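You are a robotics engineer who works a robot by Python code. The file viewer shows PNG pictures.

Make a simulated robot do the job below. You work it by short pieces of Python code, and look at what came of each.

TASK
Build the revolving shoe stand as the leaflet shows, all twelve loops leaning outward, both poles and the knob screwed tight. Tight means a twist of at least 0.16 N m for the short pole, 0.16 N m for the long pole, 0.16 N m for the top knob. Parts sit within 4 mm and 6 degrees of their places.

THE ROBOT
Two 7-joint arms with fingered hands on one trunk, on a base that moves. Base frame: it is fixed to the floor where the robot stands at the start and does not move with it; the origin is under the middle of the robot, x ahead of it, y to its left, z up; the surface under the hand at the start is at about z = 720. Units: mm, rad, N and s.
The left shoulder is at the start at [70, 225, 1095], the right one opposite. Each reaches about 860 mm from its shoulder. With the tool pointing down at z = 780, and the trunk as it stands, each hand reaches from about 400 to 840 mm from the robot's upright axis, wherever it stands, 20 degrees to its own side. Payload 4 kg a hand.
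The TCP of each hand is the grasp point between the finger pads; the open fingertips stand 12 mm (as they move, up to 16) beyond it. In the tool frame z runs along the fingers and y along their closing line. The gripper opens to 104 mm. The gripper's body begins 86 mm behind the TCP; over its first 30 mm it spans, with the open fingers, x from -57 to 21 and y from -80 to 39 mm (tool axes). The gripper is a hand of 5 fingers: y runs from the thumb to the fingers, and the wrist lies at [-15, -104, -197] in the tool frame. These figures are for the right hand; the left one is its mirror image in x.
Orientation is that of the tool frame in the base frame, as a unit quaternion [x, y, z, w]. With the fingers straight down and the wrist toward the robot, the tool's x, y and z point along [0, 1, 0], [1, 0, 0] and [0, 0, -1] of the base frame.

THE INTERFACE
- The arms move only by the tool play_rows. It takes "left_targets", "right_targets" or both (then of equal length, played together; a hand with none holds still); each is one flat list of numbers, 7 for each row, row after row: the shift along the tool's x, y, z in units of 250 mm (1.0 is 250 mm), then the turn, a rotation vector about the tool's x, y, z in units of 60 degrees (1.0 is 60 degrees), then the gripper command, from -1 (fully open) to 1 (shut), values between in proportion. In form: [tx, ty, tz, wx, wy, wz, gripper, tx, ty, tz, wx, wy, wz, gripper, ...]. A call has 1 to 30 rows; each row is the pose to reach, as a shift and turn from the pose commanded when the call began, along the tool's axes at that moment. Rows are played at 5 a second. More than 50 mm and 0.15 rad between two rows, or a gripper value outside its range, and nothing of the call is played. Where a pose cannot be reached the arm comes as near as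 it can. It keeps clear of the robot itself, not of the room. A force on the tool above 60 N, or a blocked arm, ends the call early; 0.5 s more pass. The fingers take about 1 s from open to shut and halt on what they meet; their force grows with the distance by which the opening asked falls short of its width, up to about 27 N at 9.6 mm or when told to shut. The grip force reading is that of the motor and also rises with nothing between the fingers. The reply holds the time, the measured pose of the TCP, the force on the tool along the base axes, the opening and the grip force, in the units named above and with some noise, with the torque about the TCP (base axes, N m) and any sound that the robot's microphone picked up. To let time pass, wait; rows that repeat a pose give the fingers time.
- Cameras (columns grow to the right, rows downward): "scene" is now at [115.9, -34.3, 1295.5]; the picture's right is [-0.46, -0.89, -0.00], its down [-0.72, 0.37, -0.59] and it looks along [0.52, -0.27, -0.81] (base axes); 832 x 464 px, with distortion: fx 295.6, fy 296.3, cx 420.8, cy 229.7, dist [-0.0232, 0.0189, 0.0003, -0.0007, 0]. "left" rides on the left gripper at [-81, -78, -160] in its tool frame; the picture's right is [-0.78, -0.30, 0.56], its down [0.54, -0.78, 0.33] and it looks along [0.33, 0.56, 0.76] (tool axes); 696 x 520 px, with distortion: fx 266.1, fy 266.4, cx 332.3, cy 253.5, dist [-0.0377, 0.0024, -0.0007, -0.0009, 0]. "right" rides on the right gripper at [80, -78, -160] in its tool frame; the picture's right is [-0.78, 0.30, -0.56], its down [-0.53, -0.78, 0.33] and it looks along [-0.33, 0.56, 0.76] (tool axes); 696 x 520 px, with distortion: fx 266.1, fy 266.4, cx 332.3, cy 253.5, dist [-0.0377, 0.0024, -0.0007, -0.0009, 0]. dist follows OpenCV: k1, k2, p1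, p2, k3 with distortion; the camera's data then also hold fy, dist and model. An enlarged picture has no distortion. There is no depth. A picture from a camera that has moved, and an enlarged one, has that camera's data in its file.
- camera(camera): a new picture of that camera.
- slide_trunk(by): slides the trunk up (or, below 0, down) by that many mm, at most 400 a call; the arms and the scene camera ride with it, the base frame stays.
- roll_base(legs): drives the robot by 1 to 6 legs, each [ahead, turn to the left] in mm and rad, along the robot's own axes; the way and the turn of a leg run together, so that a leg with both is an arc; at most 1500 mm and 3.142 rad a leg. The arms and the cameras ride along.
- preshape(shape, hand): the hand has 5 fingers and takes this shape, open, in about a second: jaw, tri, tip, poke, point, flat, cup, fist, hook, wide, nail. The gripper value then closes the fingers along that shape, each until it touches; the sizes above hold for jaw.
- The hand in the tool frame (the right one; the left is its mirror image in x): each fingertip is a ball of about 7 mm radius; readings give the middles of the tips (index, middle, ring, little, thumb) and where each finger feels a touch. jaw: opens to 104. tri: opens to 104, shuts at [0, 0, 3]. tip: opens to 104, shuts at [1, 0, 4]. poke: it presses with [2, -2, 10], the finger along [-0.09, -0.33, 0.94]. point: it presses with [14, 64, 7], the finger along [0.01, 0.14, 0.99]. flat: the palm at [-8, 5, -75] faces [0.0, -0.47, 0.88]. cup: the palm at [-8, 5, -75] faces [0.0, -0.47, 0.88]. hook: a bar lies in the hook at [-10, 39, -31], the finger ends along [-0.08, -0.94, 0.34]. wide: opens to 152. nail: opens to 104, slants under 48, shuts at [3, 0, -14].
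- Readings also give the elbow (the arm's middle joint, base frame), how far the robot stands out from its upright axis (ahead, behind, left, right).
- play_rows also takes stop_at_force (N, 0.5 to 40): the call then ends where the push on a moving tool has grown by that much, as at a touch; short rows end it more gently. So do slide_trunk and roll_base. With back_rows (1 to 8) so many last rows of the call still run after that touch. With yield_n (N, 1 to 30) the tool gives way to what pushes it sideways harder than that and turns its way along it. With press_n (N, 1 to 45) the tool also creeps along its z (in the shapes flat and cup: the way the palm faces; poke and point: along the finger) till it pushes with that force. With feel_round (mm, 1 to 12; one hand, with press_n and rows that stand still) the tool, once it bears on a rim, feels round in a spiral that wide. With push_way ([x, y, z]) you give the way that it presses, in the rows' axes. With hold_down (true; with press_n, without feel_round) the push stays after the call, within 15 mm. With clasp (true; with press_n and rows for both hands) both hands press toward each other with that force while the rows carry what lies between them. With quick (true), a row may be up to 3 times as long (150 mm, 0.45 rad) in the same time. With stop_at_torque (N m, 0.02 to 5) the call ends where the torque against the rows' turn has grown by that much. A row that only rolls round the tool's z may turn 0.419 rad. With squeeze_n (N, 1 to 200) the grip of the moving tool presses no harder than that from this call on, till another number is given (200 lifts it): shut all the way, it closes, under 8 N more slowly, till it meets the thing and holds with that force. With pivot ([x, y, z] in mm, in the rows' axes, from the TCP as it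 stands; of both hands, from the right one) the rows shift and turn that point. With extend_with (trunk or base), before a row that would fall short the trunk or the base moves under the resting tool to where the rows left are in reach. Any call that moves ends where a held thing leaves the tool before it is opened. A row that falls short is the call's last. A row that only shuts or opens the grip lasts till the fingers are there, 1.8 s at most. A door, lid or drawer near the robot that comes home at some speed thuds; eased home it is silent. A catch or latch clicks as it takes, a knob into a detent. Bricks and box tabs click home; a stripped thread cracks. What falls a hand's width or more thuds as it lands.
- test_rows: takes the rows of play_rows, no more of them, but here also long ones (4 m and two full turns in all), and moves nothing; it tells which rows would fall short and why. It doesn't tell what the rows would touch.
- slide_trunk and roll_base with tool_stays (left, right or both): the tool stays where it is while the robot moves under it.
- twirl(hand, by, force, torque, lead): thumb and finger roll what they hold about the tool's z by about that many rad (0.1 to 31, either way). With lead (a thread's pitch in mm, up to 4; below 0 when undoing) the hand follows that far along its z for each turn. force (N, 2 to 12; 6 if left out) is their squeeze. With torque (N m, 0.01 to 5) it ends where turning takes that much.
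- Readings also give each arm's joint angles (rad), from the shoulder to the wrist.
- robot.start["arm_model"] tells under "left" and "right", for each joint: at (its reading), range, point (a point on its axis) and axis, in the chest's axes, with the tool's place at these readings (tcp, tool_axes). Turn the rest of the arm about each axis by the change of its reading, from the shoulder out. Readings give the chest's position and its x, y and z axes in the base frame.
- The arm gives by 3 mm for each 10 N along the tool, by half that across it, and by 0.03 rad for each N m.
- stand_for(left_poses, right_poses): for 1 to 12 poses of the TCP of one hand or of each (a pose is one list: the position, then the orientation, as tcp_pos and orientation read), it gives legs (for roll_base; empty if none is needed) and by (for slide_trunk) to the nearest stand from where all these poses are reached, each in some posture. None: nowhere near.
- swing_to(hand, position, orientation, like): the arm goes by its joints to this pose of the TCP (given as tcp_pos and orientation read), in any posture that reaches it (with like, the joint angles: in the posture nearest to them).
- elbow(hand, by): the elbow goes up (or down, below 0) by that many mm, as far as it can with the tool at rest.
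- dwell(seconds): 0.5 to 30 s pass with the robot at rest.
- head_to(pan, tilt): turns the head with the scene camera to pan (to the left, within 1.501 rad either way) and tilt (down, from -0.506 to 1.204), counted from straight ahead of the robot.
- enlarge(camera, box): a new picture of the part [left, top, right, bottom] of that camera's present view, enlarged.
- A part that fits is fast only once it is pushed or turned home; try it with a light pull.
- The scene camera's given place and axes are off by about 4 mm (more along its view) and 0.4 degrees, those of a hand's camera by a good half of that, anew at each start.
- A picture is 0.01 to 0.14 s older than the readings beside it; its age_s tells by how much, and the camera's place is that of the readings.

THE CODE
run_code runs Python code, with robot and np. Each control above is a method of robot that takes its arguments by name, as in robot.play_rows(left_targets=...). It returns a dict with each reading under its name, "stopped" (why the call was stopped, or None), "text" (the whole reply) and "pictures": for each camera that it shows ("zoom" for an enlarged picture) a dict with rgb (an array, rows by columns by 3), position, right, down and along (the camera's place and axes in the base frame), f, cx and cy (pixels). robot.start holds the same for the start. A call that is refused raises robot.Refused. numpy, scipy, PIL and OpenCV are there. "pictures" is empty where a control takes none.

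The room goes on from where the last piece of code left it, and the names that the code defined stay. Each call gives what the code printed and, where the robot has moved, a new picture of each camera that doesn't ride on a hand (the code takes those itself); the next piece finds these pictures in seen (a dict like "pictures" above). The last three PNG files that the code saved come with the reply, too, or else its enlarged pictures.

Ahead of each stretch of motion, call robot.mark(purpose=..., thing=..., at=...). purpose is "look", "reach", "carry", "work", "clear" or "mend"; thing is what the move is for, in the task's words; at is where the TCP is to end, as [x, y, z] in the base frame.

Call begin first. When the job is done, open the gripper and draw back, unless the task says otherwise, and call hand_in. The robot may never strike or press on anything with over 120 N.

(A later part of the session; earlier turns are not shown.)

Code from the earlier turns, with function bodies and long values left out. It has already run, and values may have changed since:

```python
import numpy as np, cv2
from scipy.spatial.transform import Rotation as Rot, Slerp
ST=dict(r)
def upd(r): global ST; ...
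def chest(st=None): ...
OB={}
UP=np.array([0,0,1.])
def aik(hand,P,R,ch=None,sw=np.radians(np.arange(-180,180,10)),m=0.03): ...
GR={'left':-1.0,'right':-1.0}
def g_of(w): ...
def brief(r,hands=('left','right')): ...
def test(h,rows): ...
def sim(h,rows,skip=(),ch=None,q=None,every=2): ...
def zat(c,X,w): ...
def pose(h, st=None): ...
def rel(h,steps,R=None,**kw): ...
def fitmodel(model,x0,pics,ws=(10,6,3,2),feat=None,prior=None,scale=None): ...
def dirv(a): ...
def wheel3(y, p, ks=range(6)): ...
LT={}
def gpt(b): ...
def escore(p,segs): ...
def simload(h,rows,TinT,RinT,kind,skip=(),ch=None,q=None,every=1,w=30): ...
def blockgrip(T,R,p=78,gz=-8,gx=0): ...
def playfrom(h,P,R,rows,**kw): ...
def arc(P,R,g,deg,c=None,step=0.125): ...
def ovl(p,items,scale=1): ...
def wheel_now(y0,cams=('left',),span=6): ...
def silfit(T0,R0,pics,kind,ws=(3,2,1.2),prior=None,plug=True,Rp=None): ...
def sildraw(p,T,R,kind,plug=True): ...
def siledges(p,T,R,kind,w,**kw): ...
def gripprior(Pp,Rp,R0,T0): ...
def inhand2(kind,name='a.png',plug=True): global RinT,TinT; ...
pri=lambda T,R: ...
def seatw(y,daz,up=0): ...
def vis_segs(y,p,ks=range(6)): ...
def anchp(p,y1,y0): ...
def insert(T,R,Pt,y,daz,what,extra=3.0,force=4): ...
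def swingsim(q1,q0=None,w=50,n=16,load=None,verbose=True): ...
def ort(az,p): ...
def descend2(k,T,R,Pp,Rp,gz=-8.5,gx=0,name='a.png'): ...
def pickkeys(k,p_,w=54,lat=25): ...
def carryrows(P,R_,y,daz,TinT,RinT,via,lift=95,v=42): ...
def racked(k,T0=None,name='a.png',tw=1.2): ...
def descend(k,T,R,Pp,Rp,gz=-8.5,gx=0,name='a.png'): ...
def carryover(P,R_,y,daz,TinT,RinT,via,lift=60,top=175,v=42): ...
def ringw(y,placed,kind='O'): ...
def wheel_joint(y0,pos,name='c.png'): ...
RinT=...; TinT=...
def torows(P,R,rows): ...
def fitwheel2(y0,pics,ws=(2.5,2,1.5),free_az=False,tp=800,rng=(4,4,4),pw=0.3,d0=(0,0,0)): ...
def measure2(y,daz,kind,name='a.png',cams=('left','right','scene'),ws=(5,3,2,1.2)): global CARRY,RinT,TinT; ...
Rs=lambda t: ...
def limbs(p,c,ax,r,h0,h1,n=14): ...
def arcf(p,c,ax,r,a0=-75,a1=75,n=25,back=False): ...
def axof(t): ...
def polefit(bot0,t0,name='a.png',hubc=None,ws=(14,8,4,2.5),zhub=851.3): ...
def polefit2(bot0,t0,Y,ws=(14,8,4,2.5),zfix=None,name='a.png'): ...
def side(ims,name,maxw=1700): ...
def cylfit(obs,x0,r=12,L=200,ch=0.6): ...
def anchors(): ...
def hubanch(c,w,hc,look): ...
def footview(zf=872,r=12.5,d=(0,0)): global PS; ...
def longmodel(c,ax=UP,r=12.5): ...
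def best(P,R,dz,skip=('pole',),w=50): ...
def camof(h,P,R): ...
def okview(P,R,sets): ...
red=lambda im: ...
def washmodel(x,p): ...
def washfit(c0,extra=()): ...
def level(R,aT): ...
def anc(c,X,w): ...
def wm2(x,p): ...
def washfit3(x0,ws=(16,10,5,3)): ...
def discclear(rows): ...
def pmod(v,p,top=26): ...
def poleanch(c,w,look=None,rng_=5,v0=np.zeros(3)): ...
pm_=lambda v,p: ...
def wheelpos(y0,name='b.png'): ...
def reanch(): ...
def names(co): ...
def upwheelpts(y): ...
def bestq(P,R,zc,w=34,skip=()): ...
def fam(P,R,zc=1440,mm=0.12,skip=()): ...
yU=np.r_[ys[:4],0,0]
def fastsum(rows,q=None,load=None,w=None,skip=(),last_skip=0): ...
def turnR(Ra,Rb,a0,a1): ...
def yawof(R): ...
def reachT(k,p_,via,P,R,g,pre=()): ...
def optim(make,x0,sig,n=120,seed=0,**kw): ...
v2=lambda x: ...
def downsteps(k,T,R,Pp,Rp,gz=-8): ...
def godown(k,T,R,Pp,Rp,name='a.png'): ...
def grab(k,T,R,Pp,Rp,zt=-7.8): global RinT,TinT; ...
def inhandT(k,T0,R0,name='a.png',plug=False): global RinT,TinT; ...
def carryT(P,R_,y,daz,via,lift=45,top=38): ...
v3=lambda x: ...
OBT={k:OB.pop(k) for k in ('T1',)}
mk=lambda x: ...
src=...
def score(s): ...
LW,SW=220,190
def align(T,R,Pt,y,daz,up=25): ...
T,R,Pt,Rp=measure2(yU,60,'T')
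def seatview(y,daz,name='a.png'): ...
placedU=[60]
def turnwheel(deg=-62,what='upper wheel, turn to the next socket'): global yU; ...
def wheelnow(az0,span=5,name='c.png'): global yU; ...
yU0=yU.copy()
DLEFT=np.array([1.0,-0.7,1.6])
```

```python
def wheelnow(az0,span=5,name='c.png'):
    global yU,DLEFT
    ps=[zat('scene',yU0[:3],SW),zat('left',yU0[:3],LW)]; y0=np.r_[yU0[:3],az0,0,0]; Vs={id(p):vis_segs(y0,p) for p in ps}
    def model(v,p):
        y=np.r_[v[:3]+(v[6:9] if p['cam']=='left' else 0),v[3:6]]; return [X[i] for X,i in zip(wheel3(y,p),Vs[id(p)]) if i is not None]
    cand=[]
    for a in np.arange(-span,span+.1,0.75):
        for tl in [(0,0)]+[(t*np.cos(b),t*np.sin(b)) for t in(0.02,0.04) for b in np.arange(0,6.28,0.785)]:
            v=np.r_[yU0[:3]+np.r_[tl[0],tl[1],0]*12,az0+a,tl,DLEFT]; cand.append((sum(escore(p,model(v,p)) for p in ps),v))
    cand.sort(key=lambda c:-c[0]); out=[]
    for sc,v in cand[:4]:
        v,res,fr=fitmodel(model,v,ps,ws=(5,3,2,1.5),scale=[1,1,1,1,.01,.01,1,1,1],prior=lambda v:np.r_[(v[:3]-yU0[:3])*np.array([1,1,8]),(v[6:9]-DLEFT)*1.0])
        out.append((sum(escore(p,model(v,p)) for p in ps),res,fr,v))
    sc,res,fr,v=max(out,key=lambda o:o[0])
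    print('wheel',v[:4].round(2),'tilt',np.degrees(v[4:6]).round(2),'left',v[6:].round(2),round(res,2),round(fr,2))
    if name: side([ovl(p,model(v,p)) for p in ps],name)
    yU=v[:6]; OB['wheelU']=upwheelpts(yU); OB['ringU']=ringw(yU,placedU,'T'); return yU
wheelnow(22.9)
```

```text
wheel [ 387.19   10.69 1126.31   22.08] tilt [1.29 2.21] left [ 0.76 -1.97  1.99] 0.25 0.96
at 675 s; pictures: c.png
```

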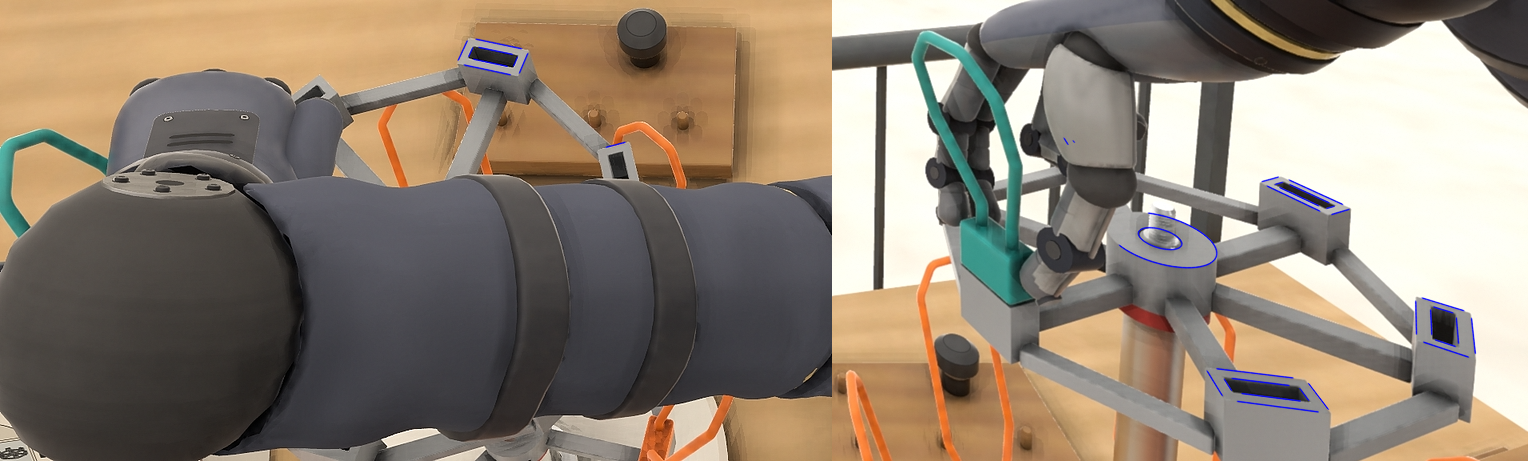

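```python
def leavekeys(P,R,azl):
    xo=dirv(azl); return [(P+UP*14-xo*5,R,g_of(46),8),(P+UP*48-xo*24,R,g_of(52),22)]
def score(s): return min(s['hand'][0],38)/38*1.5+min(s['load'][0],38)/38*1.5+min(s['marg'],0.12)*5-s['err']*0.3-s['n']*0.04-s['L']*0.003-max(0,s['dq']-0.25)*4
v3r=lambda x:[(x[0:3],np.clip(x[3],0.0,0.6),60),(x[4:7],np.clip(x[7],0.05,0.85),80),(x[8:11],np.clip(x[11],0.2,0.92),70)]
P,R=pose('right'); azl=yU[3]+60; k='T2'; pk=68
mk=lambda x:reachT(k,pk,v3r(x),P,R,GR['right'],pre=leavekeys(P,R,azl))
xr2=optim(mk,[430,-20,1215,0.05,430,-170,1140,0.3,330,-260,1010,0.7],[20,20,20,.08]*3,n=160,last_skip=4,first_skip=4)
rows=mk(xr2); sim('right',rows,every=1); t_=test('right',rows)
```

```text
[465.41, -32.5, 1190.48, 0.08, 429.87, -150.12, 1170.54, 0.37, 265.62, -298.75, 978.78, 0.71] {'L': 735, 'n': 22, 'err': np.float64(14.4), 'marg': 0.03, 'hand': (39, 'pole', 'thumb', 4), 'load': (999,), 'dq': np.float64(0.15), 'q': array([-0.67,  0.02, -0.09,  1.73, -0.9 , -1.08,  2.41]), 'elb': array([-117., -230., 1170.])} 40
0 [ 399.   90. 1159.] e2 [ 0.48 -0.06 -1.07  2.07 -0.23 -1.98  1.31] [ 231. -185. 1153.] [(6, 'ringU', 'thumb'), (22, 'wheelU', 'thumb')]
1 [ 398.   77. 1183.] e11 [ 0.43 -0.06 -1.    2.14 -0.26 -1.98  1.21] [ 219. -185. 1147.] [(21, 'ringU', 'thumb'), (47, 'wheelU', 'thumb')]
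2 [ 413.   46. 1193.] e10 [ 0.39 -0.06 -0.88  2.19 -0.3  -1.98  1.09] [ 208. -187. 1141.] [(45, 'ringU', 'thumb'), (47, 'pole', 'thumb')]
3 [ 436.   11. 1192.] e4 [ 0.37 -0.06 -0.76  2.2  -0.3  -1.98  1.  ] [ 204. -189. 1139.] [(32, 'pole', 'thumb'), (54, 'wheelU', 'thumb')]
4 [ 451.  -24. 1190.] e0 [ 0.34 -0.06 -0.65  2.22 -0.33 -1.98  0.93] [ 197. -190. 1136.] [(39, 'pole', 'thumb'), (48, 'wheelU', 'finger')]
5 [ 455.  -59. 1186.] e0 [ 0.3  -0.03 -0.58  2.26 -0.35 -1.97  0.94] [ 186. -202. 1131.] [(50, 'wheelU', 'thumb'), (56, 'pole', 'thumb')]
6 [ 447.  -94. 1180.] e0 [ 0.23 -0.01 -0.52  2.33 -0.41 -1.98  0.95] [ 165. -210. 1123.] [(48, 'wheelU', 'thumb'), (76, 'pole', 'thumb')]
7 [ 434. -127. 1170.] e0 [ 0.16  0.03 -0.48  2.38 -0.46 -1.97  1.01] [ 142. -224. 1117.] [(39, 'wheelU', 'thumb'), (98, 'pole', 'thumb')]
8 [ 417. -156. 1154.] e0 [ 0.06  0.07 -0.44  2.43 -0.49 -1.94  1.08] [ 109. -239. 1112.] [(39, 'wheelU', 'thumb'), (119, 'pole', 'thumb')]
9 [ 396. -180. 1131.] e0 [-0.08  0.12 -0.41  2.47 -0.52 -1.86  1.16] [  66. -255. 1111.] [(55, 'wheelU', 'thumb'), (115, 'ring', 'thumb')]
10 [ 373. -202. 1104.] e0 [-0.23  0.16 -0.37  2.48 -0.54 -1.76  1.27] [  17. -271. 1118.] [(78, 'wheelU', 'thumb'), (97, 'ring', 'thumb')]
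11 [ 349. -223. 1076.] e0 [-0.38  0.2  -0.33  2.48 -0.56 -1.65  1.39] [ -29. -285. 1132.] [(88, 'ring', 'thumb'), (97, 'wheelU', 'thumb')]
12 [ 326. -244. 1049.] e0 [-0.51  0.23 -0.28  2.45 -0.57 -1.53  1.51] [ -68. -295. 1150.] [(96, 'ring', 'thumb'), (110, 'wheelU', 'cam')]
13 [ 302. -266. 1021.] e0 [-0.63  0.25 -0.23  2.41 -0.59 -1.42  1.64] [-100. -302. 1170.] [(114, 'wheelU', 'cam'), (115, 'ring', 'thumb')]
14 [ 279. -284.  995.] e0 [-0.72  0.24 -0.18  2.35 -0.62 -1.33  1.77] [-124. -301. 1187.] [(103, 'T2', 'finger'), (125, 'T3', 'finger')]
15 [ 258. -294.  971.] e0 [-0.78  0.2  -0.16  2.29 -0.68 -1.27  1.89] [-140. -288. 1195.] [(76, 'T2', 'finger'), (95, 'T3', 'finger')]
16 [ 239. -294.  950.] e0 [-0.8   0.12 -0.17  2.22 -0.77 -1.25  2.01] [-149. -263. 1198.] [(58, 'T2', 'finger'), (78, 'T3', 'finger')]
17 [ 222. -293.  927.] e0 [-0.81  0.05 -0.16  2.13 -0.84 -1.24  2.14] [-152. -240. 1198.] [(45, 'T2', 'finger'), (69, 'T3', 'finger')]
18 [ 214. -304.  893.] e0 [-0.77  0.02 -0.12  2.01 -0.86 -1.19  2.24] [-144. -232. 1191.] [(28, 'T2', 'finger'), (42, 'T3', 'finger')]
19 [ 211. -314.  859.] e0 [-0.73  0.02 -0.1   1.88 -0.87 -1.14  2.33] [-132. -231. 1181.] [(19, 'T2', 'finger'), (25, 'T3', 'finger')]
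20 [ 211. -314.  835.] e0 [-0.69  0.02 -0.09  1.78 -0.89 -1.1   2.38] [-122. -230. 1173.] [(14, 'T2', 'finger'), (20, 'T3', 'finger')]
21 [ 211. -314.  823.] e0 [-0.67  0.02 -0.09  1.73 -0.9  -1.08  2.41] [-117. -230. 1170.] [(13, 'T2', 'finger'), (20, 'T3', 'finger')]
right hand would fall short: row 2, 3 (row 2: the arm would meet the robot's body; short by 14.0 mm and 0.0 rad; another posture of the arm reaches the last pose; with extend_with the robot looks for a place from which the rows are in reach)
right fingertips at the last pose, as now bent (base frame): [[216.0, -340.0, 824.0], [201.0, -337.0, 818.0], [169.0, -301.0, 867.0], [157.0, -297.0, 869.0], [216.0, -290.0, 822.0]]
at 675 s; pictures: scene
```

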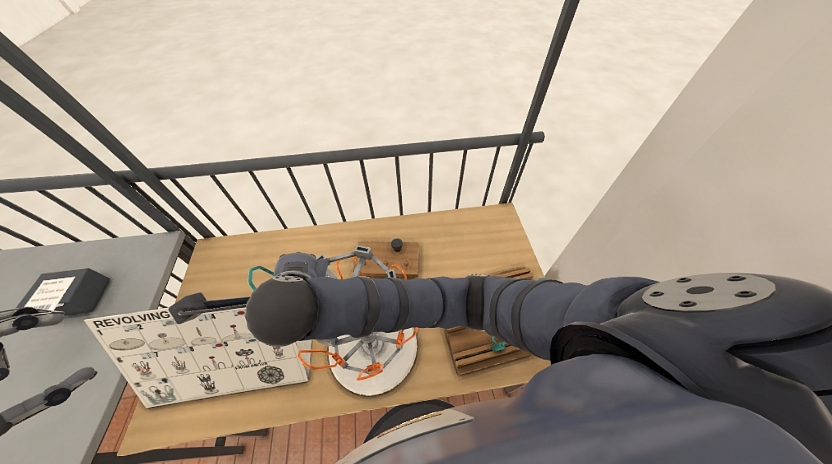

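```python
q0=np.array(ST['right_joint angles']); cp,cR=chest()
sols=[(q,pts) for q,pts,t in aik('right',P,R) if q[5]<0 and abs(q[4]-q0[4])<1.2]
for q,pts in sols:
    s=fastsum(mk([430,-20,1215,0.08,440,-170,1150,0.37,310,-270,1000,0.71]),q=q,last_skip=4,first_skip=4); print(pts[3].round(),q.round(2),s)
```

```text
[ 401. -191. 1467.] [ 1.68 -0.03 -2.01  2.04  0.85 -1.5   2.57] {'L': 729, 'n': 20, 'err': np.float64(0.1), 'marg': 0.03, 'hand': (38, 'wheelU', 'thumb', 6), 'load': (999,), 'dq': np.float64(0.32), 'q': array([-0.36,  0.61, -0.83,  1.73, -0.46, -1.54,  2.97]), 'elb': array([ -12., -403., 1176.])}
[ 403. -209. 1425.] [ 1.54  0.02 -1.91  2.04  0.77 -1.61  2.46] {'L': 729, 'n': 20, 'err': np.float64(0.1), 'marg': 0.03, 'hand': (38, 'wheelU', 'thumb', 6), 'load': (999,), 'dq': np.float64(0.32), 'q': array([-0.36,  0.61, -0.83,  1.73, -0.46, -1.54,  2.97]), 'elb': array([ -12., -403., 1176.])}
[ 398. -222. 1382.] [ 1.41  0.06 -1.81  2.04  0.68 -1.71  2.35] {'L': 729, 'n': 20, 'err': np.float64(0.0), 'marg': 0.03, 'hand': (38, 'wheelU', 'thumb', 6), 'load': (999,), 'dq': np.float64(0.32), 'q': array([-0.36,  0.61, -0.83,  1.73, -0.46, -1.54,  2.97]), 'elb': array([ -12., -403., 1176.])}
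[ 387. -230. 1338.] [ 1.26  0.09 -1.7   2.04  0.57 -1.8   2.22] {'L': 729, 'n': 20, 'err': np.float64(0.0), 'marg': 0.03, 'hand': (38, 'wheelU', 'thumb', 6), 'load': (999,), 'dq': np.float64(0.32), 'q': array([-0.36,  0.61, -0.83,  1.73, -0.46, -1.54,  2.97]), 'elb': array([ -12., -403., 1176.])}
[ 370. -233. 1296.] [ 1.12  0.1  -1.58  2.04  0.45 -1.87  2.08] {'L': 729, 'n': 20, 'err': np.float64(0.0), 'marg': 0.03, 'hand': (38, 'wheelU', 'thumb', 6), 'load': (999,), 'dq': np.float64(0.32), 'q': array([-0.36,  0.61, -0.83,  1.73, -0.46, -1.54,  2.97]), 'elb': array([ -12., -403., 1176.])}
[ 347. -232. 1256.] [ 0.98  0.09 -1.47  2.04  0.31 -1.93  1.93] {'L': 729, 'n': 20, 'err': np.float64(0.0), 'marg': 0.03, 'hand': (38, 'wheelU', 'thumb', 6), 'load': (999,), 'dq': np.float64(0.32), 'q': array([-0.36,  0.61, -0.83,  1.73, -0.46, -1.54,  2.97]), 'elb': array([ -12., -403., 1176.])}
[ 320. -225. 1221.] [ 0.83  0.07 -1.36  2.04  0.17 -1.97  1.77] {'L': 729, 'n': 20, 'err': np.float64(0.0), 'marg': 0.03, 'hand': (38, 'wheelU', 'thumb', 6), 'load': (999,), 'dq': np.float64(0.32), 'q': array([-0.36,  0.61, -0.83,  1.73, -0.46, -1.54,  2.97]), 'elb': array([ -12., -403., 1176.])}
[ 254. -198. 1165.] [ 0.56 -0.02 -1.16  2.04 -0.13 -1.97  1.44] {'L': 729, 'n': 20, 'err': np.float64(19.9), 'marg': 0.03, 'hand': (38, 'wheelU', 'thumb', 6), 'load': (999,), 'dq': np.float64(0.16), 'q': array([-0.67, -0.03, -0.05,  1.73, -0.92, -1.04,  2.38]), 'elb': array([-118., -216., 1170.])}
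at 675 s; pictures: none, as the robot has not moved
```

```python
robot.mark(purpose='reach',thing='teal loop 2',at=[float(v) for v in blockgrip(*LT[k],p=pk)[0]])
r=upd(robot.elbow(hand='right',by=90)); brief(r,['right'])
P,R=pose('right')
xr2=optim(mk,[440,-20,1205,0.08,440,-170,1150,0.37,310,-270,1000,0.71],[20,20,20,.08]*3,n=160,last_skip=4,first_skip=4)
rows=mk(xr2); sim('right',rows,every=2); t_=test('right',rows)
```

```text
right t 676.5 [ 401.4    95.66 1146.22] yaw -14.2 z [0.075, 0.221, -0.972] F [-1.2, 0.0, 0.0] T [0.01, 0.02, -0.02] w 33.6 f 0.1 
    q [0.955, 0.086, -1.459, 2.033, 0.284, -1.941, 1.911] elb [346.8, -228.3, 1251.5] chest [0.7, -0.0, 1439.9]
[400.26, -52.3, 1200.25, 0.02, 423.46, -146.68, 1182.3, 0.22, 298.62, -232.46, 946.22, 0.79] {'L': 722, 'n': 20, 'err': np.float64(0.1), 'marg': 0.03, 'hand': (42, 'T2', 'finger', 15), 'load': (999,), 'dq': np.float64(0.25), 'q': array([-0.37,  0.61, -0.83,  1.73, -0.46, -1.54,  2.97]), 'elb': array([ -12., -403., 1176.])} 32
0 [ 401.   91. 1160.] e0 [ 0.97  0.09 -1.43  2.06  0.31 -1.97  1.9 ] [ 348. -231. 1255.] [(6, 'ringU', 'thumb'), (22, 'wheelU', 'thumb')]
2 [ 399.   39. 1196.] e0 [ 1.16  0.24 -1.46  2.24  0.53 -1.98  2.04] [ 373. -280. 1313.] [(46, 'pole', 'finger'), (56, 'ringU', 'thumb')]
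4 [ 402.  -47. 1198.] e0 [ 1.15  0.53 -1.42  2.43  0.55 -1.92  2.01] [ 344. -371. 1321.] [(52, 'pole', 'thumb'), (58, 'wheelU', 'finger')]
6 [ 416. -127. 1182.] e0 [ 1.08  0.78 -1.4   2.48  0.5  -1.87  2.09] [ 297. -439. 1325.] [(46, 'wheelU', 'thumb'), (104, 'pole', 'thumb')]
8 [ 392. -168. 1123.] e0 [ 0.9   0.83 -1.51  2.47  0.28 -1.93  2.34] [ 263. -453. 1294.] [(47, 'wheelU', 'thumb'), (105, 'ring', 'thumb')]
10 [ 354. -195. 1050.] e0 [ 0.8   0.81 -1.72  2.38  0.13 -1.98  2.71] [ 247. -447. 1269.] [(53, 'ring', 'thumb'), (69, 'wheelU', 'thumb')]
12 [ 315. -221.  978.] e0 [ 0.58  0.78 -1.71  2.21  0.03 -1.97  2.97] [ 209. -441. 1231.] [(51, 'wheelU', 'cam'), (58, 'ring', 'thumb')]
14 [ 259. -261.  937.] e0 [ 0.09  0.82 -1.33  2.13 -0.21 -1.92  2.97] [ 101. -451. 1201.] [(45, 'T2', 'finger'), (77, 'wall', 'upper')]
16 [ 214. -303.  895.] e0 [-0.31  0.77 -0.96  2.02 -0.38 -1.75  2.97] [  10. -442. 1200.] [(28, 'T2', 'finger'), (44, 'T3', 'finger')]
18 [ 211. -314.  835.] e0 [-0.37  0.64 -0.85  1.78 -0.44 -1.57  2.97] [ -10. -410. 1180.] [(14, 'T2', 'finger'), (20, 'T3', 'finger')]
19 [ 211. -314.  823.] e0 [-0.37  0.61 -0.83  1.73 -0.46 -1.54  2.97] [ -12. -403. 1176.] [(13, 'T2', 'finger'), (20, 'T3', 'finger')]
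every row is in reach
right fingertips at the last pose, as now bent (base frame): [[213.0, -340.0, 824.0], [198.0, -338.0, 818.0], [166.0, -301.0, 868.0], [154.0, -297.0, 869.0], [213.0, -291.0, 822.0]]
at 676 s; pictures: scene
```

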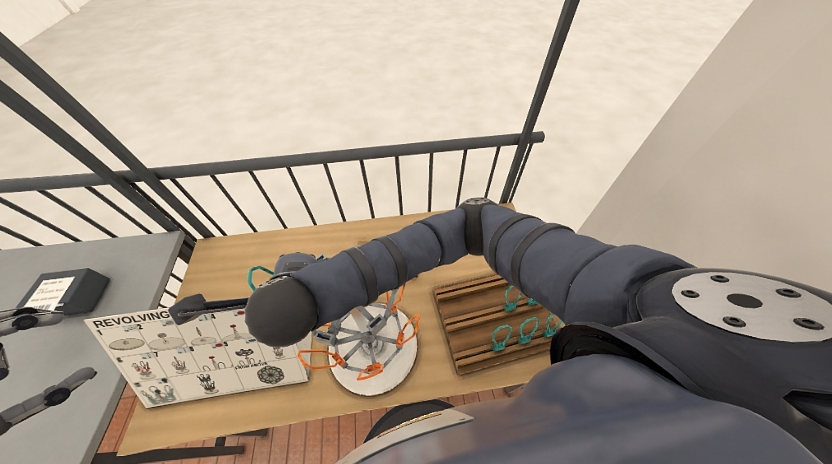

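```python
src=src.replace("return dict(L=","return dict(pen=round(float(sum(max(0,0.2-marg('right',a)) for a in qs)),2),L="); exec(src,globals())
def score(s): return min(s['hand'][0],38)/38*2+min(s['load'][0],38)/38*2-s['pen']*0.7-s['err']*0.3-s['n']*0.04-s['L']*0.003-max(0,s['dq']-0.22)*4
v3r=lambda x:[(x[0:3],np.clip(x[3],0.0,0.6),60),(x[4:7],np.clip(x[7],0.0,0.85),80),(x[8:11],np.clip(x[11],0.1,0.92),70)]
xr2=optim(mk,[450,-30,1195,0.02,460,-170,1130,0.15,320,-280,980,0.55],[25,25,25,.1]*3,n=220,last_skip=4,first_skip=4)
rows=mk(xr2); sim('right',rows,every=2); t_=test('right',rows)
```

```text
[458.81, -52.54, 1184.94, -0.06, 472.54, -206.28, 1114.27, 0.14, 308.01, -257.95, 951.23, 0.67] {'pen': 1.66, 'L': 758, 'n': 22, 'err': np.float64(0.0), 'marg': 0.03, 'hand': (38, 'wheelU', 'thumb', 5), 'load': (999,), 'dq': np.float64(0.25), 'q': array([-0.37,  0.61, -0.83,  1.73, -0.46, -1.54,  2.97]), 'elb': array([ -12., -403., 1176.])} 26
0 [ 401.   91. 1160.] e0 [ 0.97  0.09 -1.43  2.06  0.31 -1.97  1.9 ] [ 348. -231. 1255.] [(6, 'ringU', 'thumb'), (22, 'wheelU', 'thumb')]
2 [ 412.   42. 1192.] e0 [ 1.15  0.25 -1.45  2.2   0.52 -1.93  2.  ] [ 372. -282. 1311.] [(43, 'pole', 'thumb'), (49, 'ringU', 'thumb')]
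4 [ 448.  -35. 1184.] e0 [ 1.15  0.54 -1.42  2.27  0.53 -1.75  1.89] [ 344. -373. 1322.] [(40, 'pole', 'thumb'), (44, 'wheelU', 'finger')]
6 [ 464. -114. 1157.] e0 [ 1.08  0.8  -1.42  2.3   0.49 -1.58  1.86] [ 293. -444. 1328.] [(44, 'wheelU', 'thumb'), (100, 'pole', 'thumb')]
8 [ 462. -183. 1118.] e0 [ 0.98  0.99 -1.44  2.3   0.38 -1.45  1.93] [ 241. -487. 1332.] [(77, 'wall', 'upper'), (79, 'wheelU', 'thumb')]
10 [ 427. -220. 1069.] e0 [ 0.81  1.04 -1.5   2.31  0.18 -1.51  2.18] [ 211. -497. 1315.] [(60, 'wall', 'upper'), (85, 'ring', 'thumb')]
12 [ 371. -238. 1014.] e0 [ 0.61  0.99 -1.56  2.29 -0.01 -1.66  2.5 ] [ 190. -488. 1279.] [(63, 'wall', 'upper'), (72, 'wheelU', 'cam')]
14 [ 315. -256.  963.] e0 [ 0.43  0.93 -1.59  2.2  -0.11 -1.78  2.81] [ 165. -476. 1246.] [(69, 'wall', 'upper'), (74, 'wheelU', 'cam')]
16 [ 254. -277.  937.] e0 [ 0.1   0.89 -1.37  2.16 -0.22 -1.86  2.97] [ 101. -468. 1219.] [(43, 'T2', 'finger'), (61, 'wall', 'upper')]
18 [ 214. -303.  895.] e0 [-0.31  0.77 -0.96  2.02 -0.38 -1.74  2.97] [  10. -442. 1200.] [(28, 'T2', 'finger'), (44, 'T3', 'finger')]
20 [ 211. -314.  835.] e0 [-0.37  0.64 -0.85  1.78 -0.44 -1.57  2.97] [ -10. -410. 1180.] [(14, 'T2', 'finger'), (20, 'T3', 'finger')]
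21 [ 211. -314.  823.] e0 [-0.37  0.61 -0.83  1.73 -0.46 -1.54  2.97] [ -12. -403. 1176.] [(13, 'T2', 'finger'), (20, 'T3', 'finger')]
every row is in reach
right fingertips at the last pose, as now bent (base frame): [[213.0, -340.0, 824.0], [198.0, -338.0, 818.0], [166.0, -301.0, 868.0], [154.0, -297.0, 869.0], [213.0, -291.0, 822.0]]
at 676 s; pictures: scene
```

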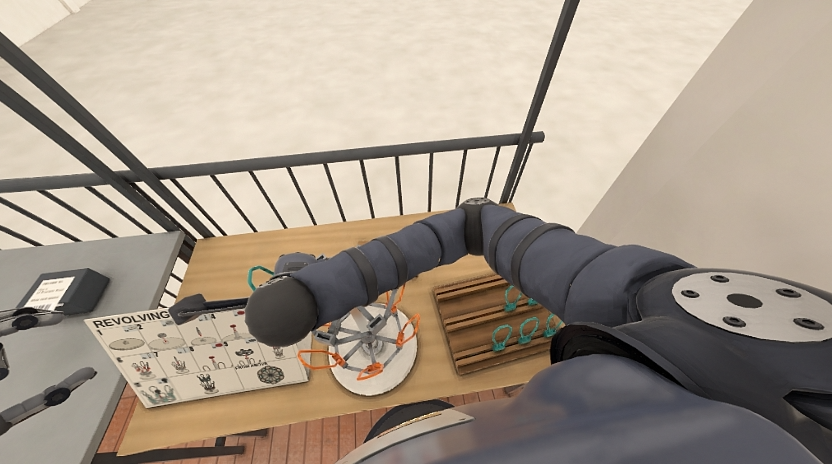

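```python
Pg,Rg=blockgrip(*LT[k],p=pk); t_=test('right',rows+[(Pg+UP*20,Rg,0),(Pg,Rg,0)])
if 'every row' in t_['text']:
    r=playfrom('right',P,R,[(P,R,g_of(42))]+rows); T,R,Pp,Rp=racked(k); wheelnow(yU[3],span=3)
```

```text
every row is in reach
right fingertips at the last pose, as now bent (base frame): [[231.0, -343.0, 779.0], [215.0, -341.0, 773.0], [184.0, -304.0, 823.0], [172.0, -300.0, 824.0], [231.0, -294.0, 777.0]]
  ! right joints allow a turn about the tool's z of: [1.745, -6.283]
right t 681.7 [ 208.59 -315.53  824.49] yaw -99.2 z [0.367, -0.06, -0.928] F [0.3, -0.1, -0.7] T [0.01, 0.0, -0.02] w 52.7 f 0.1 
    q [-0.323, 0.653, -0.909, 1.74, -0.415, -1.567, 3.021] elb [-0.1, -413.7, 1176.5] chest [0.4, -0.8, 1439.7]
    right joints allow a turn about the tool's z of [1.745, -6.283]
dT [-1.95 -1.   -0.19] dR [ 0.35  0.51 -0.03] 0.25 [148, 136] [-0.    0.12] 
tips [[-11.1, -33.1, 40.7], [-26.7, -34.6, 35.0], [-21.1, 33.8, 38.4]]
wheel [ 386.54   10.64 1126.67   21.67] tilt [0.7  2.55] left [ 1.43 -1.69  1.67] 0.25 0.98
at 682 s; pictures: scene, a.png, c.png
```

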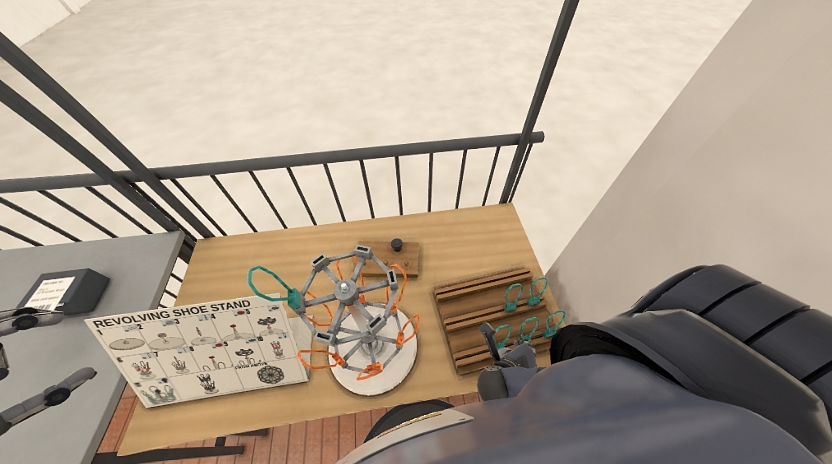

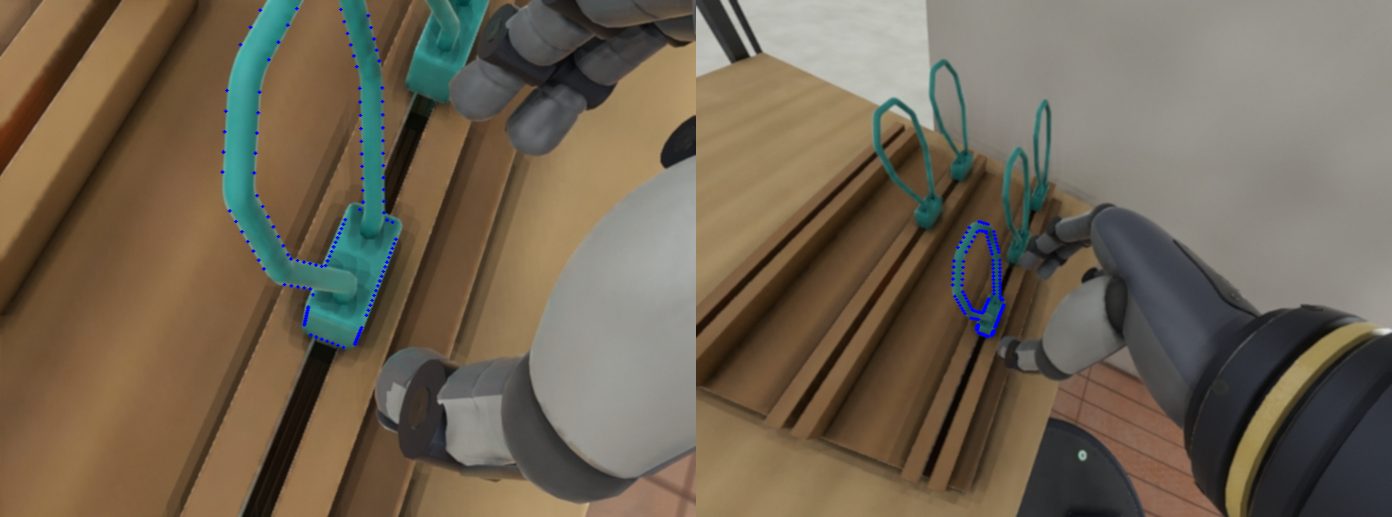

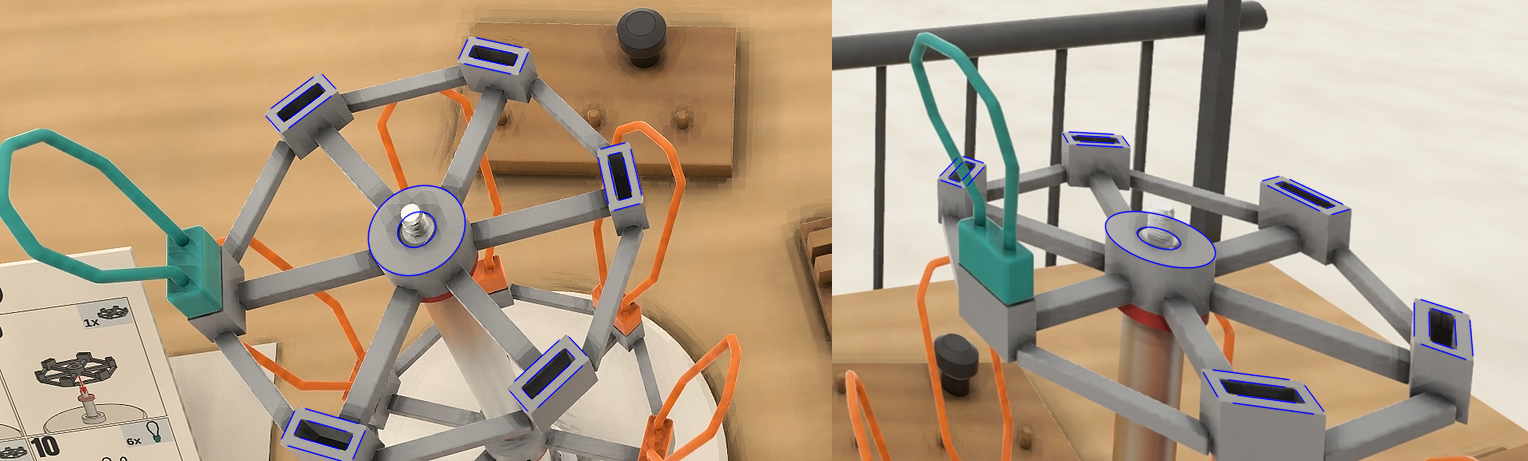

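```python
o=godown(k,T,R,Pp,Rp)
if o: T,R,Pp,Rp=o
```

```text
d [ 19.1  -2.1 -46.4] clear [np.float64(10.8), np.float64(8.9), np.float64(7.5), np.float64(3.5), np.float64(2.0)]
  ! right joints allow a turn about the tool's z of: [1.92, -4.014]
right t 684.1 [ 227.51 -316.77  777.83] yaw -99.2 z [0.367, -0.059, -0.928] F [1.4, -0.9, 0.5] T [-0.02, -0.03, -0.01] w 40.7 f 0.0 
    q [-0.368, 0.459, -0.688, 1.513, -0.552, -1.368, 2.889] elb [-19.3, -357.6, 1153.5] chest [-0.0, -0.1, 1440.7]
    right joints allow a turn about the tool's z of [1.92, -4.014]
dT [1.16 0.12 1.84] dR [-0.48  0.15  0.83] 0.2 [127, 103] [-0.06  0.03] 
tips [[6.5, -26.1, -7.8], [-8.8, -26.7, -13.9], [-0.0, 28.6, -9.2]]
at 684 s; pictures: scene, a.png
```

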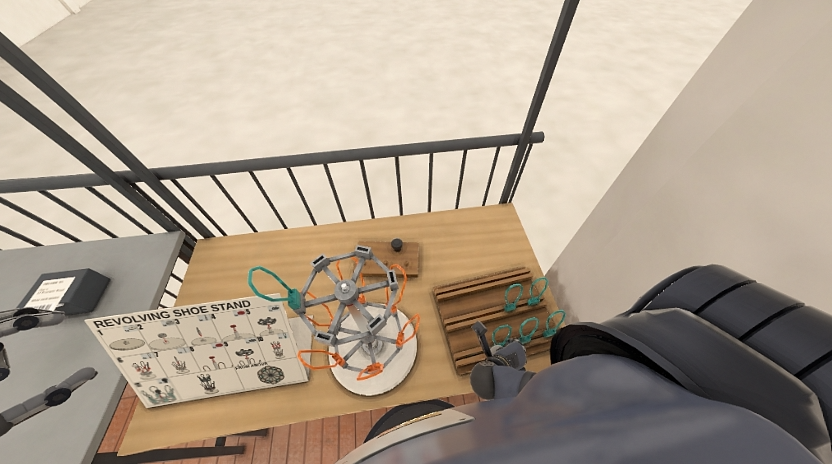

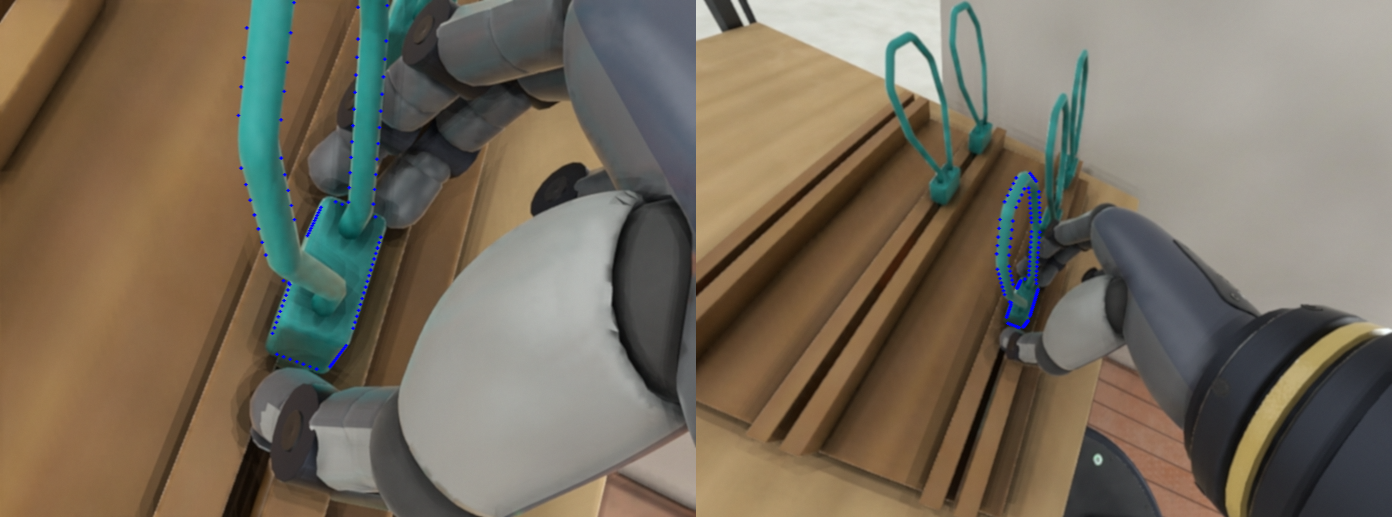

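```python
T,R,Pp,Rp=grab(k,T,R,Pp,Rp,zt=-9)
OBT[k]=OB.pop(k); P,R_=pose('right'); daz=120
mk=lambda x:carryT(P,R_,yU,daz,v3(x))
xc2=optim(mk,[260,-290,910,0.09,453,-195,1089,0.47,425,-45,1250,0.8],[20,20,20,.06]*3,n=160,load=(TinT,RinT,'T'),w=28,skip=('railT',),last_skip=3,first_skip=2)
rows=mk(xc2); simload('right',rows,TinT,RinT,'T',every=2,w=28,skip=('railT',)); t_=test('right',rows)
```

```text
corr [ 0.8 -0.7  1.3]
  ! right joints allow a turn about the tool's z of: [1.92, -4.014]
right t 685.4 [ 228.55 -317.46  779.05] yaw -99.1 z [0.365, -0.06, -0.929] F [-0.4, 0.3, 0.2] T [-0.01, 0.0, 0.03] w 26.5 f 9.7 
    q [-0.384, 0.443, -0.651, 1.52, -0.569, -1.36, 2.862] elb [-23.4, -356.8, 1153.8] chest [0.1, 0.8, 1439.6]
    right_touch [[7.9, 16.5, 4.2], [-8.3, 15.8, 4.4], None, None, [0.0, -15.2, 3.2]]
    right joints allow a turn about the tool's z of [1.92, -4.014]
[[8.5, 20.5, 3.5], [-9.2, 21.0, 3.5], [-24.6, -7.1, -56.1], [-36.6, -8.0, -62.9], [0.6, -21.5, 3.2]]
dT [-0.8  -0.75  0.88] dR [-0.77  0.1   0.61] 0.16 [103, 82, 109] [-0.1  -0.05 -0.05] 
tips [[8.5, -20.1, -6.9], [-8.0, -20.1, -13.5], [2.1, 22.1, -8.7]]
[258.67, -256.32, 889.87, 0.11, 455.57, -158.35, 1100.69, 0.62, 411.1, -41.61, 1262.07, 0.88] {'pen': 0.04, 'L': 789, 'n': 26, 'err': np.float64(0.0), 'marg': 0.16, 'hand': (43, 'T3', 'finger', 2), 'load': (40, 'wheelU', 17), 'dq': np.float64(0.16), 'q': array([ 0.81,  0.42, -1.13,  2.26,  0.91, -1.37,  0.81]), 'elb': array([ 303., -340., 1234.])} 35
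0 [ 229. -317.  793.] e0 [-0.4   0.47 -0.64  1.59 -0.56 -1.39  2.84] [ -29. -362. 1157.] (16, 'T3', 'finger') ((27, 'T3'), 756)
2 [ 241. -293.  851.] e0 [-0.44  0.53 -0.67  1.83 -0.57 -1.51  2.71] [ -36. -381. 1170.] (43, 'T3', 'finger') ((61, 'T3'), 813)
4 [ 271. -251.  902.] e0 [-0.4   0.59 -0.75  2.02 -0.58 -1.55  2.49] [ -20. -398. 1175.] (73, 'ring', 'cam') ((109, 'T3'), 865)
6 [ 309. -231.  944.] e0 [-0.31  0.69 -0.78  2.15 -0.5  -1.5   2.28] [   8. -424. 1185.] (72, 'wheelU', 'cam') ((87, 'ring'), 906)
8 [ 347. -212.  984.] e0 [-0.19  0.79 -0.78  2.25 -0.34 -1.42  2.06] [  44. -448. 1199.] (61, 'wheelU', 'cam') ((77, 'ring'), 947)
10 [ 385. -193. 1025.] e0 [-0.03  0.87 -0.77  2.31 -0.1  -1.33  1.82] [  84. -467. 1216.] (58, 'wall', 'upper') ((69, 'ring'), 988)
12 [ 423. -174. 1066.] e0 [ 0.18  0.93 -0.76  2.3   0.2  -1.23  1.57] [ 127. -478. 1237.] (57, 'wall', 'upper') ((49, 'ring'), 1029)
14 [ 444. -148. 1113.] e0 [ 0.39  0.94 -0.78  2.28  0.51 -1.19  1.3 ] [ 168. -480. 1255.] (57, 'wheelU', 'thumb') ((55, 'ring'), 1075)
16 [ 437. -109. 1169.] e0 [ 0.6   0.89 -0.79  2.3   0.79 -1.26  1.08] [ 210. -469. 1267.] (45, 'wheelU', 'finger') ((41, 'wheelU'), 1132)
18 [ 419.  -65. 1227.] e0 [ 0.8   0.78 -0.8   2.3   1.04 -1.38  0.92] [ 261. -442. 1280.] (82, 'wheelU', 'finger') ((61, 'wheelU'), 1189)
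20 [ 387.  -14. 1246.] e0 [ 0.9   0.63 -0.87  2.3   1.11 -1.45  0.88] [ 299. -402. 1279.] (81, 'pole', 'finger') ((57, 'pole'), 1209)
22 [ 337.   44. 1224.] e0 [ 0.89  0.46 -1.01  2.32  1.   -1.47  0.91] [ 316. -352. 1257.] (59, 'ringU', 'finger') ((60, 'pole'), 1187)
24 [ 316.   68. 1188.] e0 [ 0.83  0.41 -1.11  2.28  0.92 -1.4   0.84] [ 308. -337. 1238.] (36, 'ringU', 'finger') ((19, 'wheelU'), 1150)
25 [ 316.   68. 1176.] e0 [ 0.81  0.42 -1.13  2.26  0.91 -1.37  0.81] [ 303. -340. 1234.] (32, 'ringU', 'finger') ((8, 'wheelU'), 1138)
every row is in reach
right fingertips at the last pose, as now bent (base frame): [[320.0, 91.0, 1174.0], [333.0, 80.0, 1168.0], [345.0, 38.0, 1221.0], [354.0, 29.0, 1223.0], [300.0, 53.0, 1175.0]]
at 685 s; pictures: scene, a.png
```

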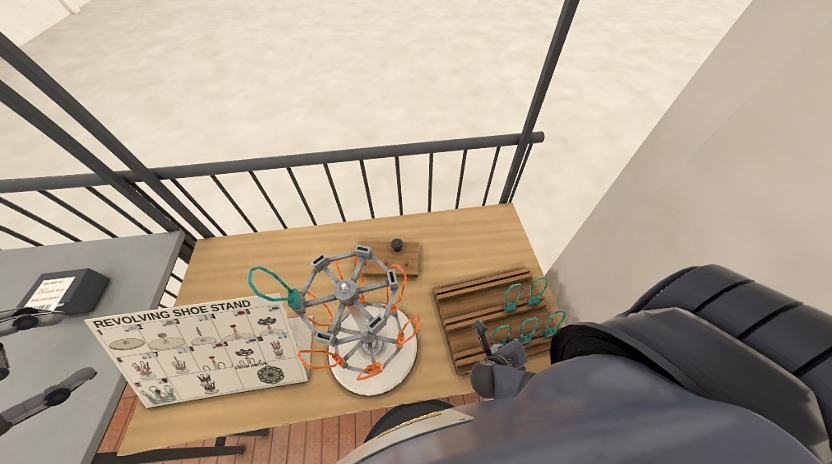

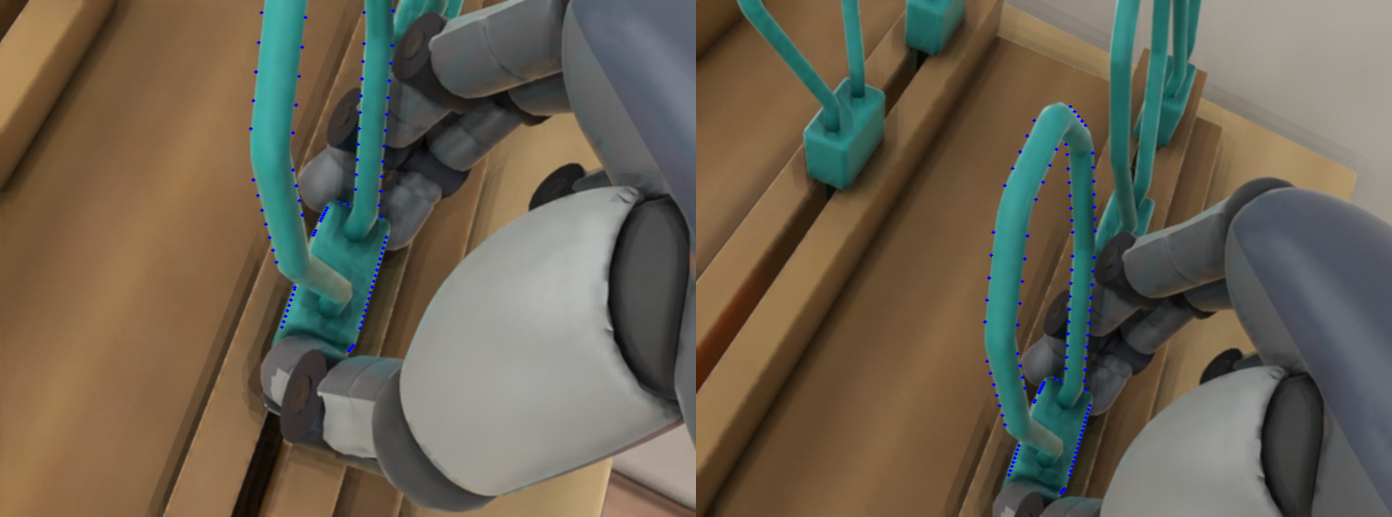

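```python
robot.mark(purpose='carry',thing='teal loop 2',at=[float(v) for v in rows[-1][0]-UP*34])
r=playfrom('right',P,R_,[(P+UP*5,R_,1)]+rows)
if not r['stopped']: T,R,Pt,Rp=measure2(yU,daz,'T')
```

```text
! right joints allow a turn about the tool's z of: [1.92, -3.84]
right t 691.3 [ 313.05   68.97 1174.01] yaw 50.1 z [-0.304, 0.184, -0.935] F [-0.2, -0.2, -0.2] T [0.0, 0.01, 0.01] w 27.2 f 9.7 
    q [0.737, 0.389, -1.079, 2.269, 0.864, -1.424, 0.77] elb [288.2, -332.2, 1217.0] chest [0.3, 0.6, 1440.1]
    right_touch [[7.5, 15.7, 3.1], [-8.4, 15.8, 4.3], None, None, [0.9, -15.2, 2.7]]
    right joints allow a turn about the tool's z of [1.92, -3.84]
left [ 1.24 -1.23  1.92 -0.08] [ 0.04 -0.02] 0.25 0.94 | right [ 0.96 -1.12 -0.46 -0.2 ] [-0.01  0.  ] 0.25 0.94 | scene [-0.12  0.36  0.02  0.01] [0.   0.01] 0.23 0.96 | 
loop dT [-0.37 -1.41 -2.92] dR [ 1.76  0.17 -2.18] 0.18 [168, 94, 89, 105, 26] [-0.17 -0.08  0.01 -0.35 -0.03]
TIP (radial,tangential,up) [3.17 1.64 7.66] rot [ 1.59  0.33 -2.3 ]
at 691 s; pictures: scene, a.png, b.png
```

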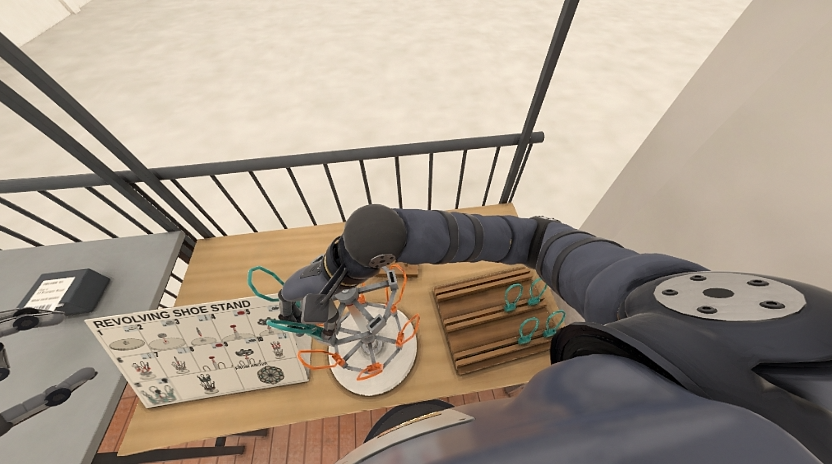

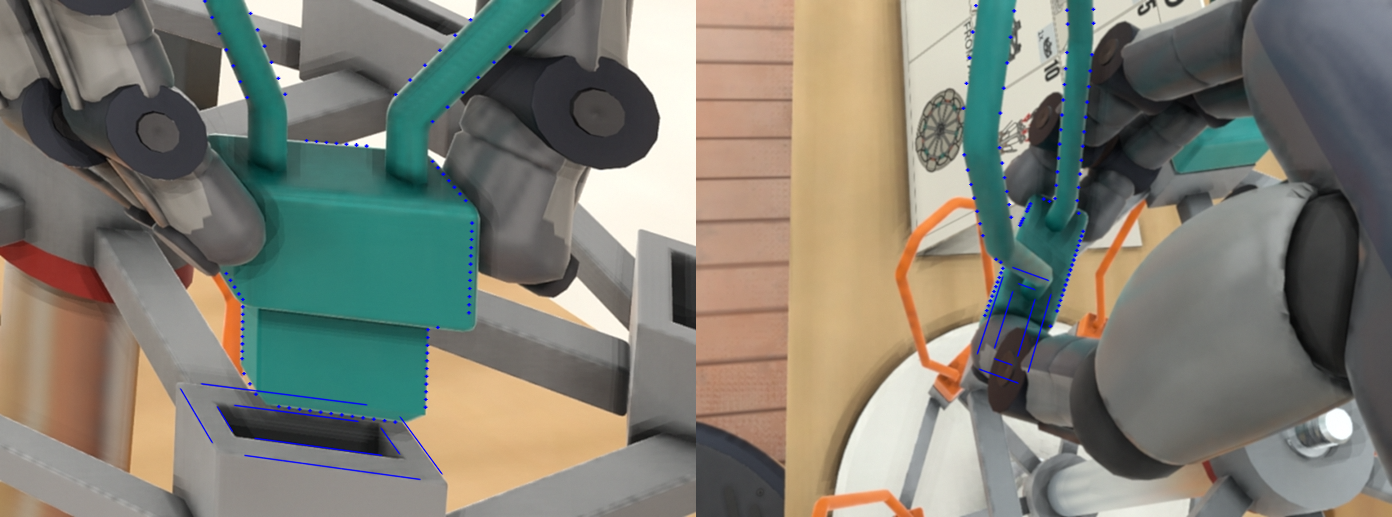

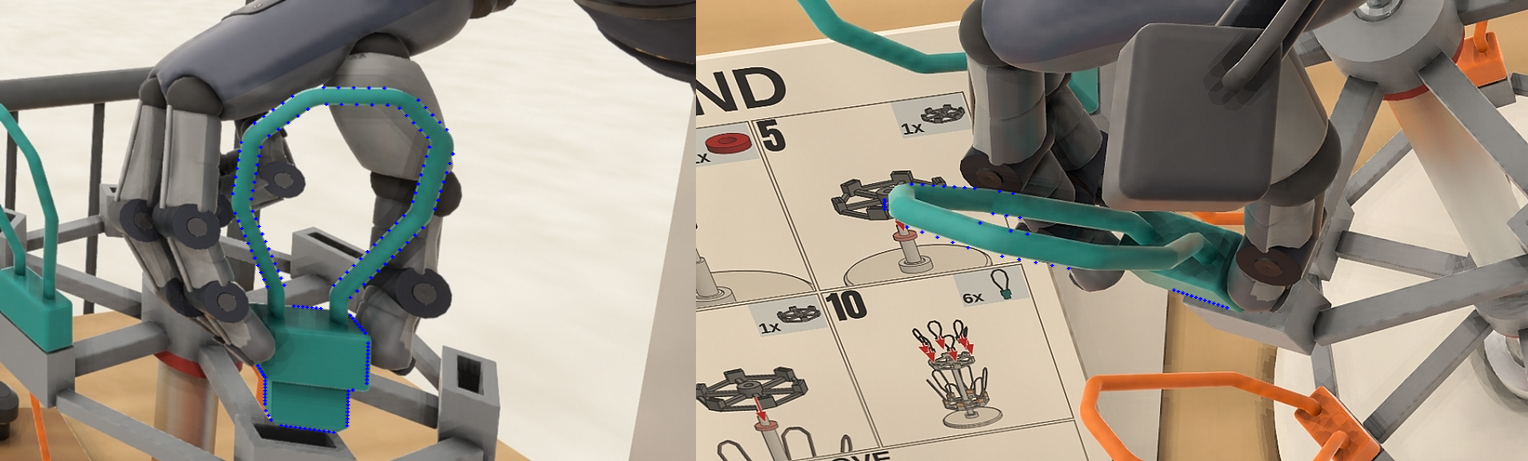

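```python
def tipoff(T,R,y,daz):
    S,Rs_=seatw(y,daz); return Rs_.T@(T+R@np.array([0,0,-43.5])-(S-Rs_[:,2]*22))
r=align(T,R,Pt,yU,daz); T,R,Pt,Rp=measure2(yU,daz,'T',name='b.png')
if np.abs(tipoff(T,R,yU,daz)[:2]).max()<1.5:
    r=insert(T,R,Pt,yU,daz,'teal loop 2 into its socket',extra=3.5,force=3); seatview(yU,daz)
```

```text
! right joints allow a turn about the tool's z of: [2.094, -3.665]
right t 692.1 [ 316.75   66.91 1171.92] yaw 52.1 z [-0.301, 0.192, -0.934] F [-0.3, -0.3, -0.9] T [-0.02, 0.03, 0.0] w 27.2 f 9.9 
    q [0.728, 0.415, -1.07, 2.257, 0.89, -1.375, 0.703] elb [286.6, -338.1, 1213.8] chest [0.3, 1.2, 1440.1]
    right_touch [[7.9, 15.8, 3.3], [-8.1, 16.1, 4.3], None, None, [-0.4, -15.6, 2.6]]
    right joints allow a turn about the tool's z of [2.094, -3.665]
left [ 1.23 -1.52  1.88 -0.08] [ 0.06 -0.07] 0.26 0.95 | right [ 0.42 -1.28  2.1  -0.26] [0. 0.] 0.26 0.97 | scene [-0.08  0.13 -0.08  0.02] [-0.01  0.02] 0.24 0.97 | 
loop dT [-0.03  0.26  0.24] dR [ 0.1  -0.    0.11] 0.18 [169, 90, 89, 104, 44] [-0.17 -0.06 -0.04 -0.38 -0.21]
TIP (radial,tangential,up) [-0.65 -0.27  4.28] rot [ 0.35  0.24 -0.24]
  ! right joints allow a turn about the tool's z of: [2.094, -3.665]
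right t 694.4 [ 315.95   66.21 1143.24] yaw 52.7 z [-0.301, 0.197, -0.933] F [-0.1, -0.1, 2.6] T [-0.01, -0.01, 0.01] w 25.7 f 9.9 
    q [0.67, 0.442, -1.101, 2.225, 0.845, -1.297, 0.648] elb [275.7, -344.2, 1205.4] chest [-0.3, 0.8, 1440.1]
    right_touch [[8.0, 16.4, 3.1], [-8.2, 14.6, 3.4], None, None, [0.3, -15.6, 2.7]]
    right joints allow a turn about the tool's z of [2.094, -3.665]
at 694 s; pictures: scene, b.png, a.png
```

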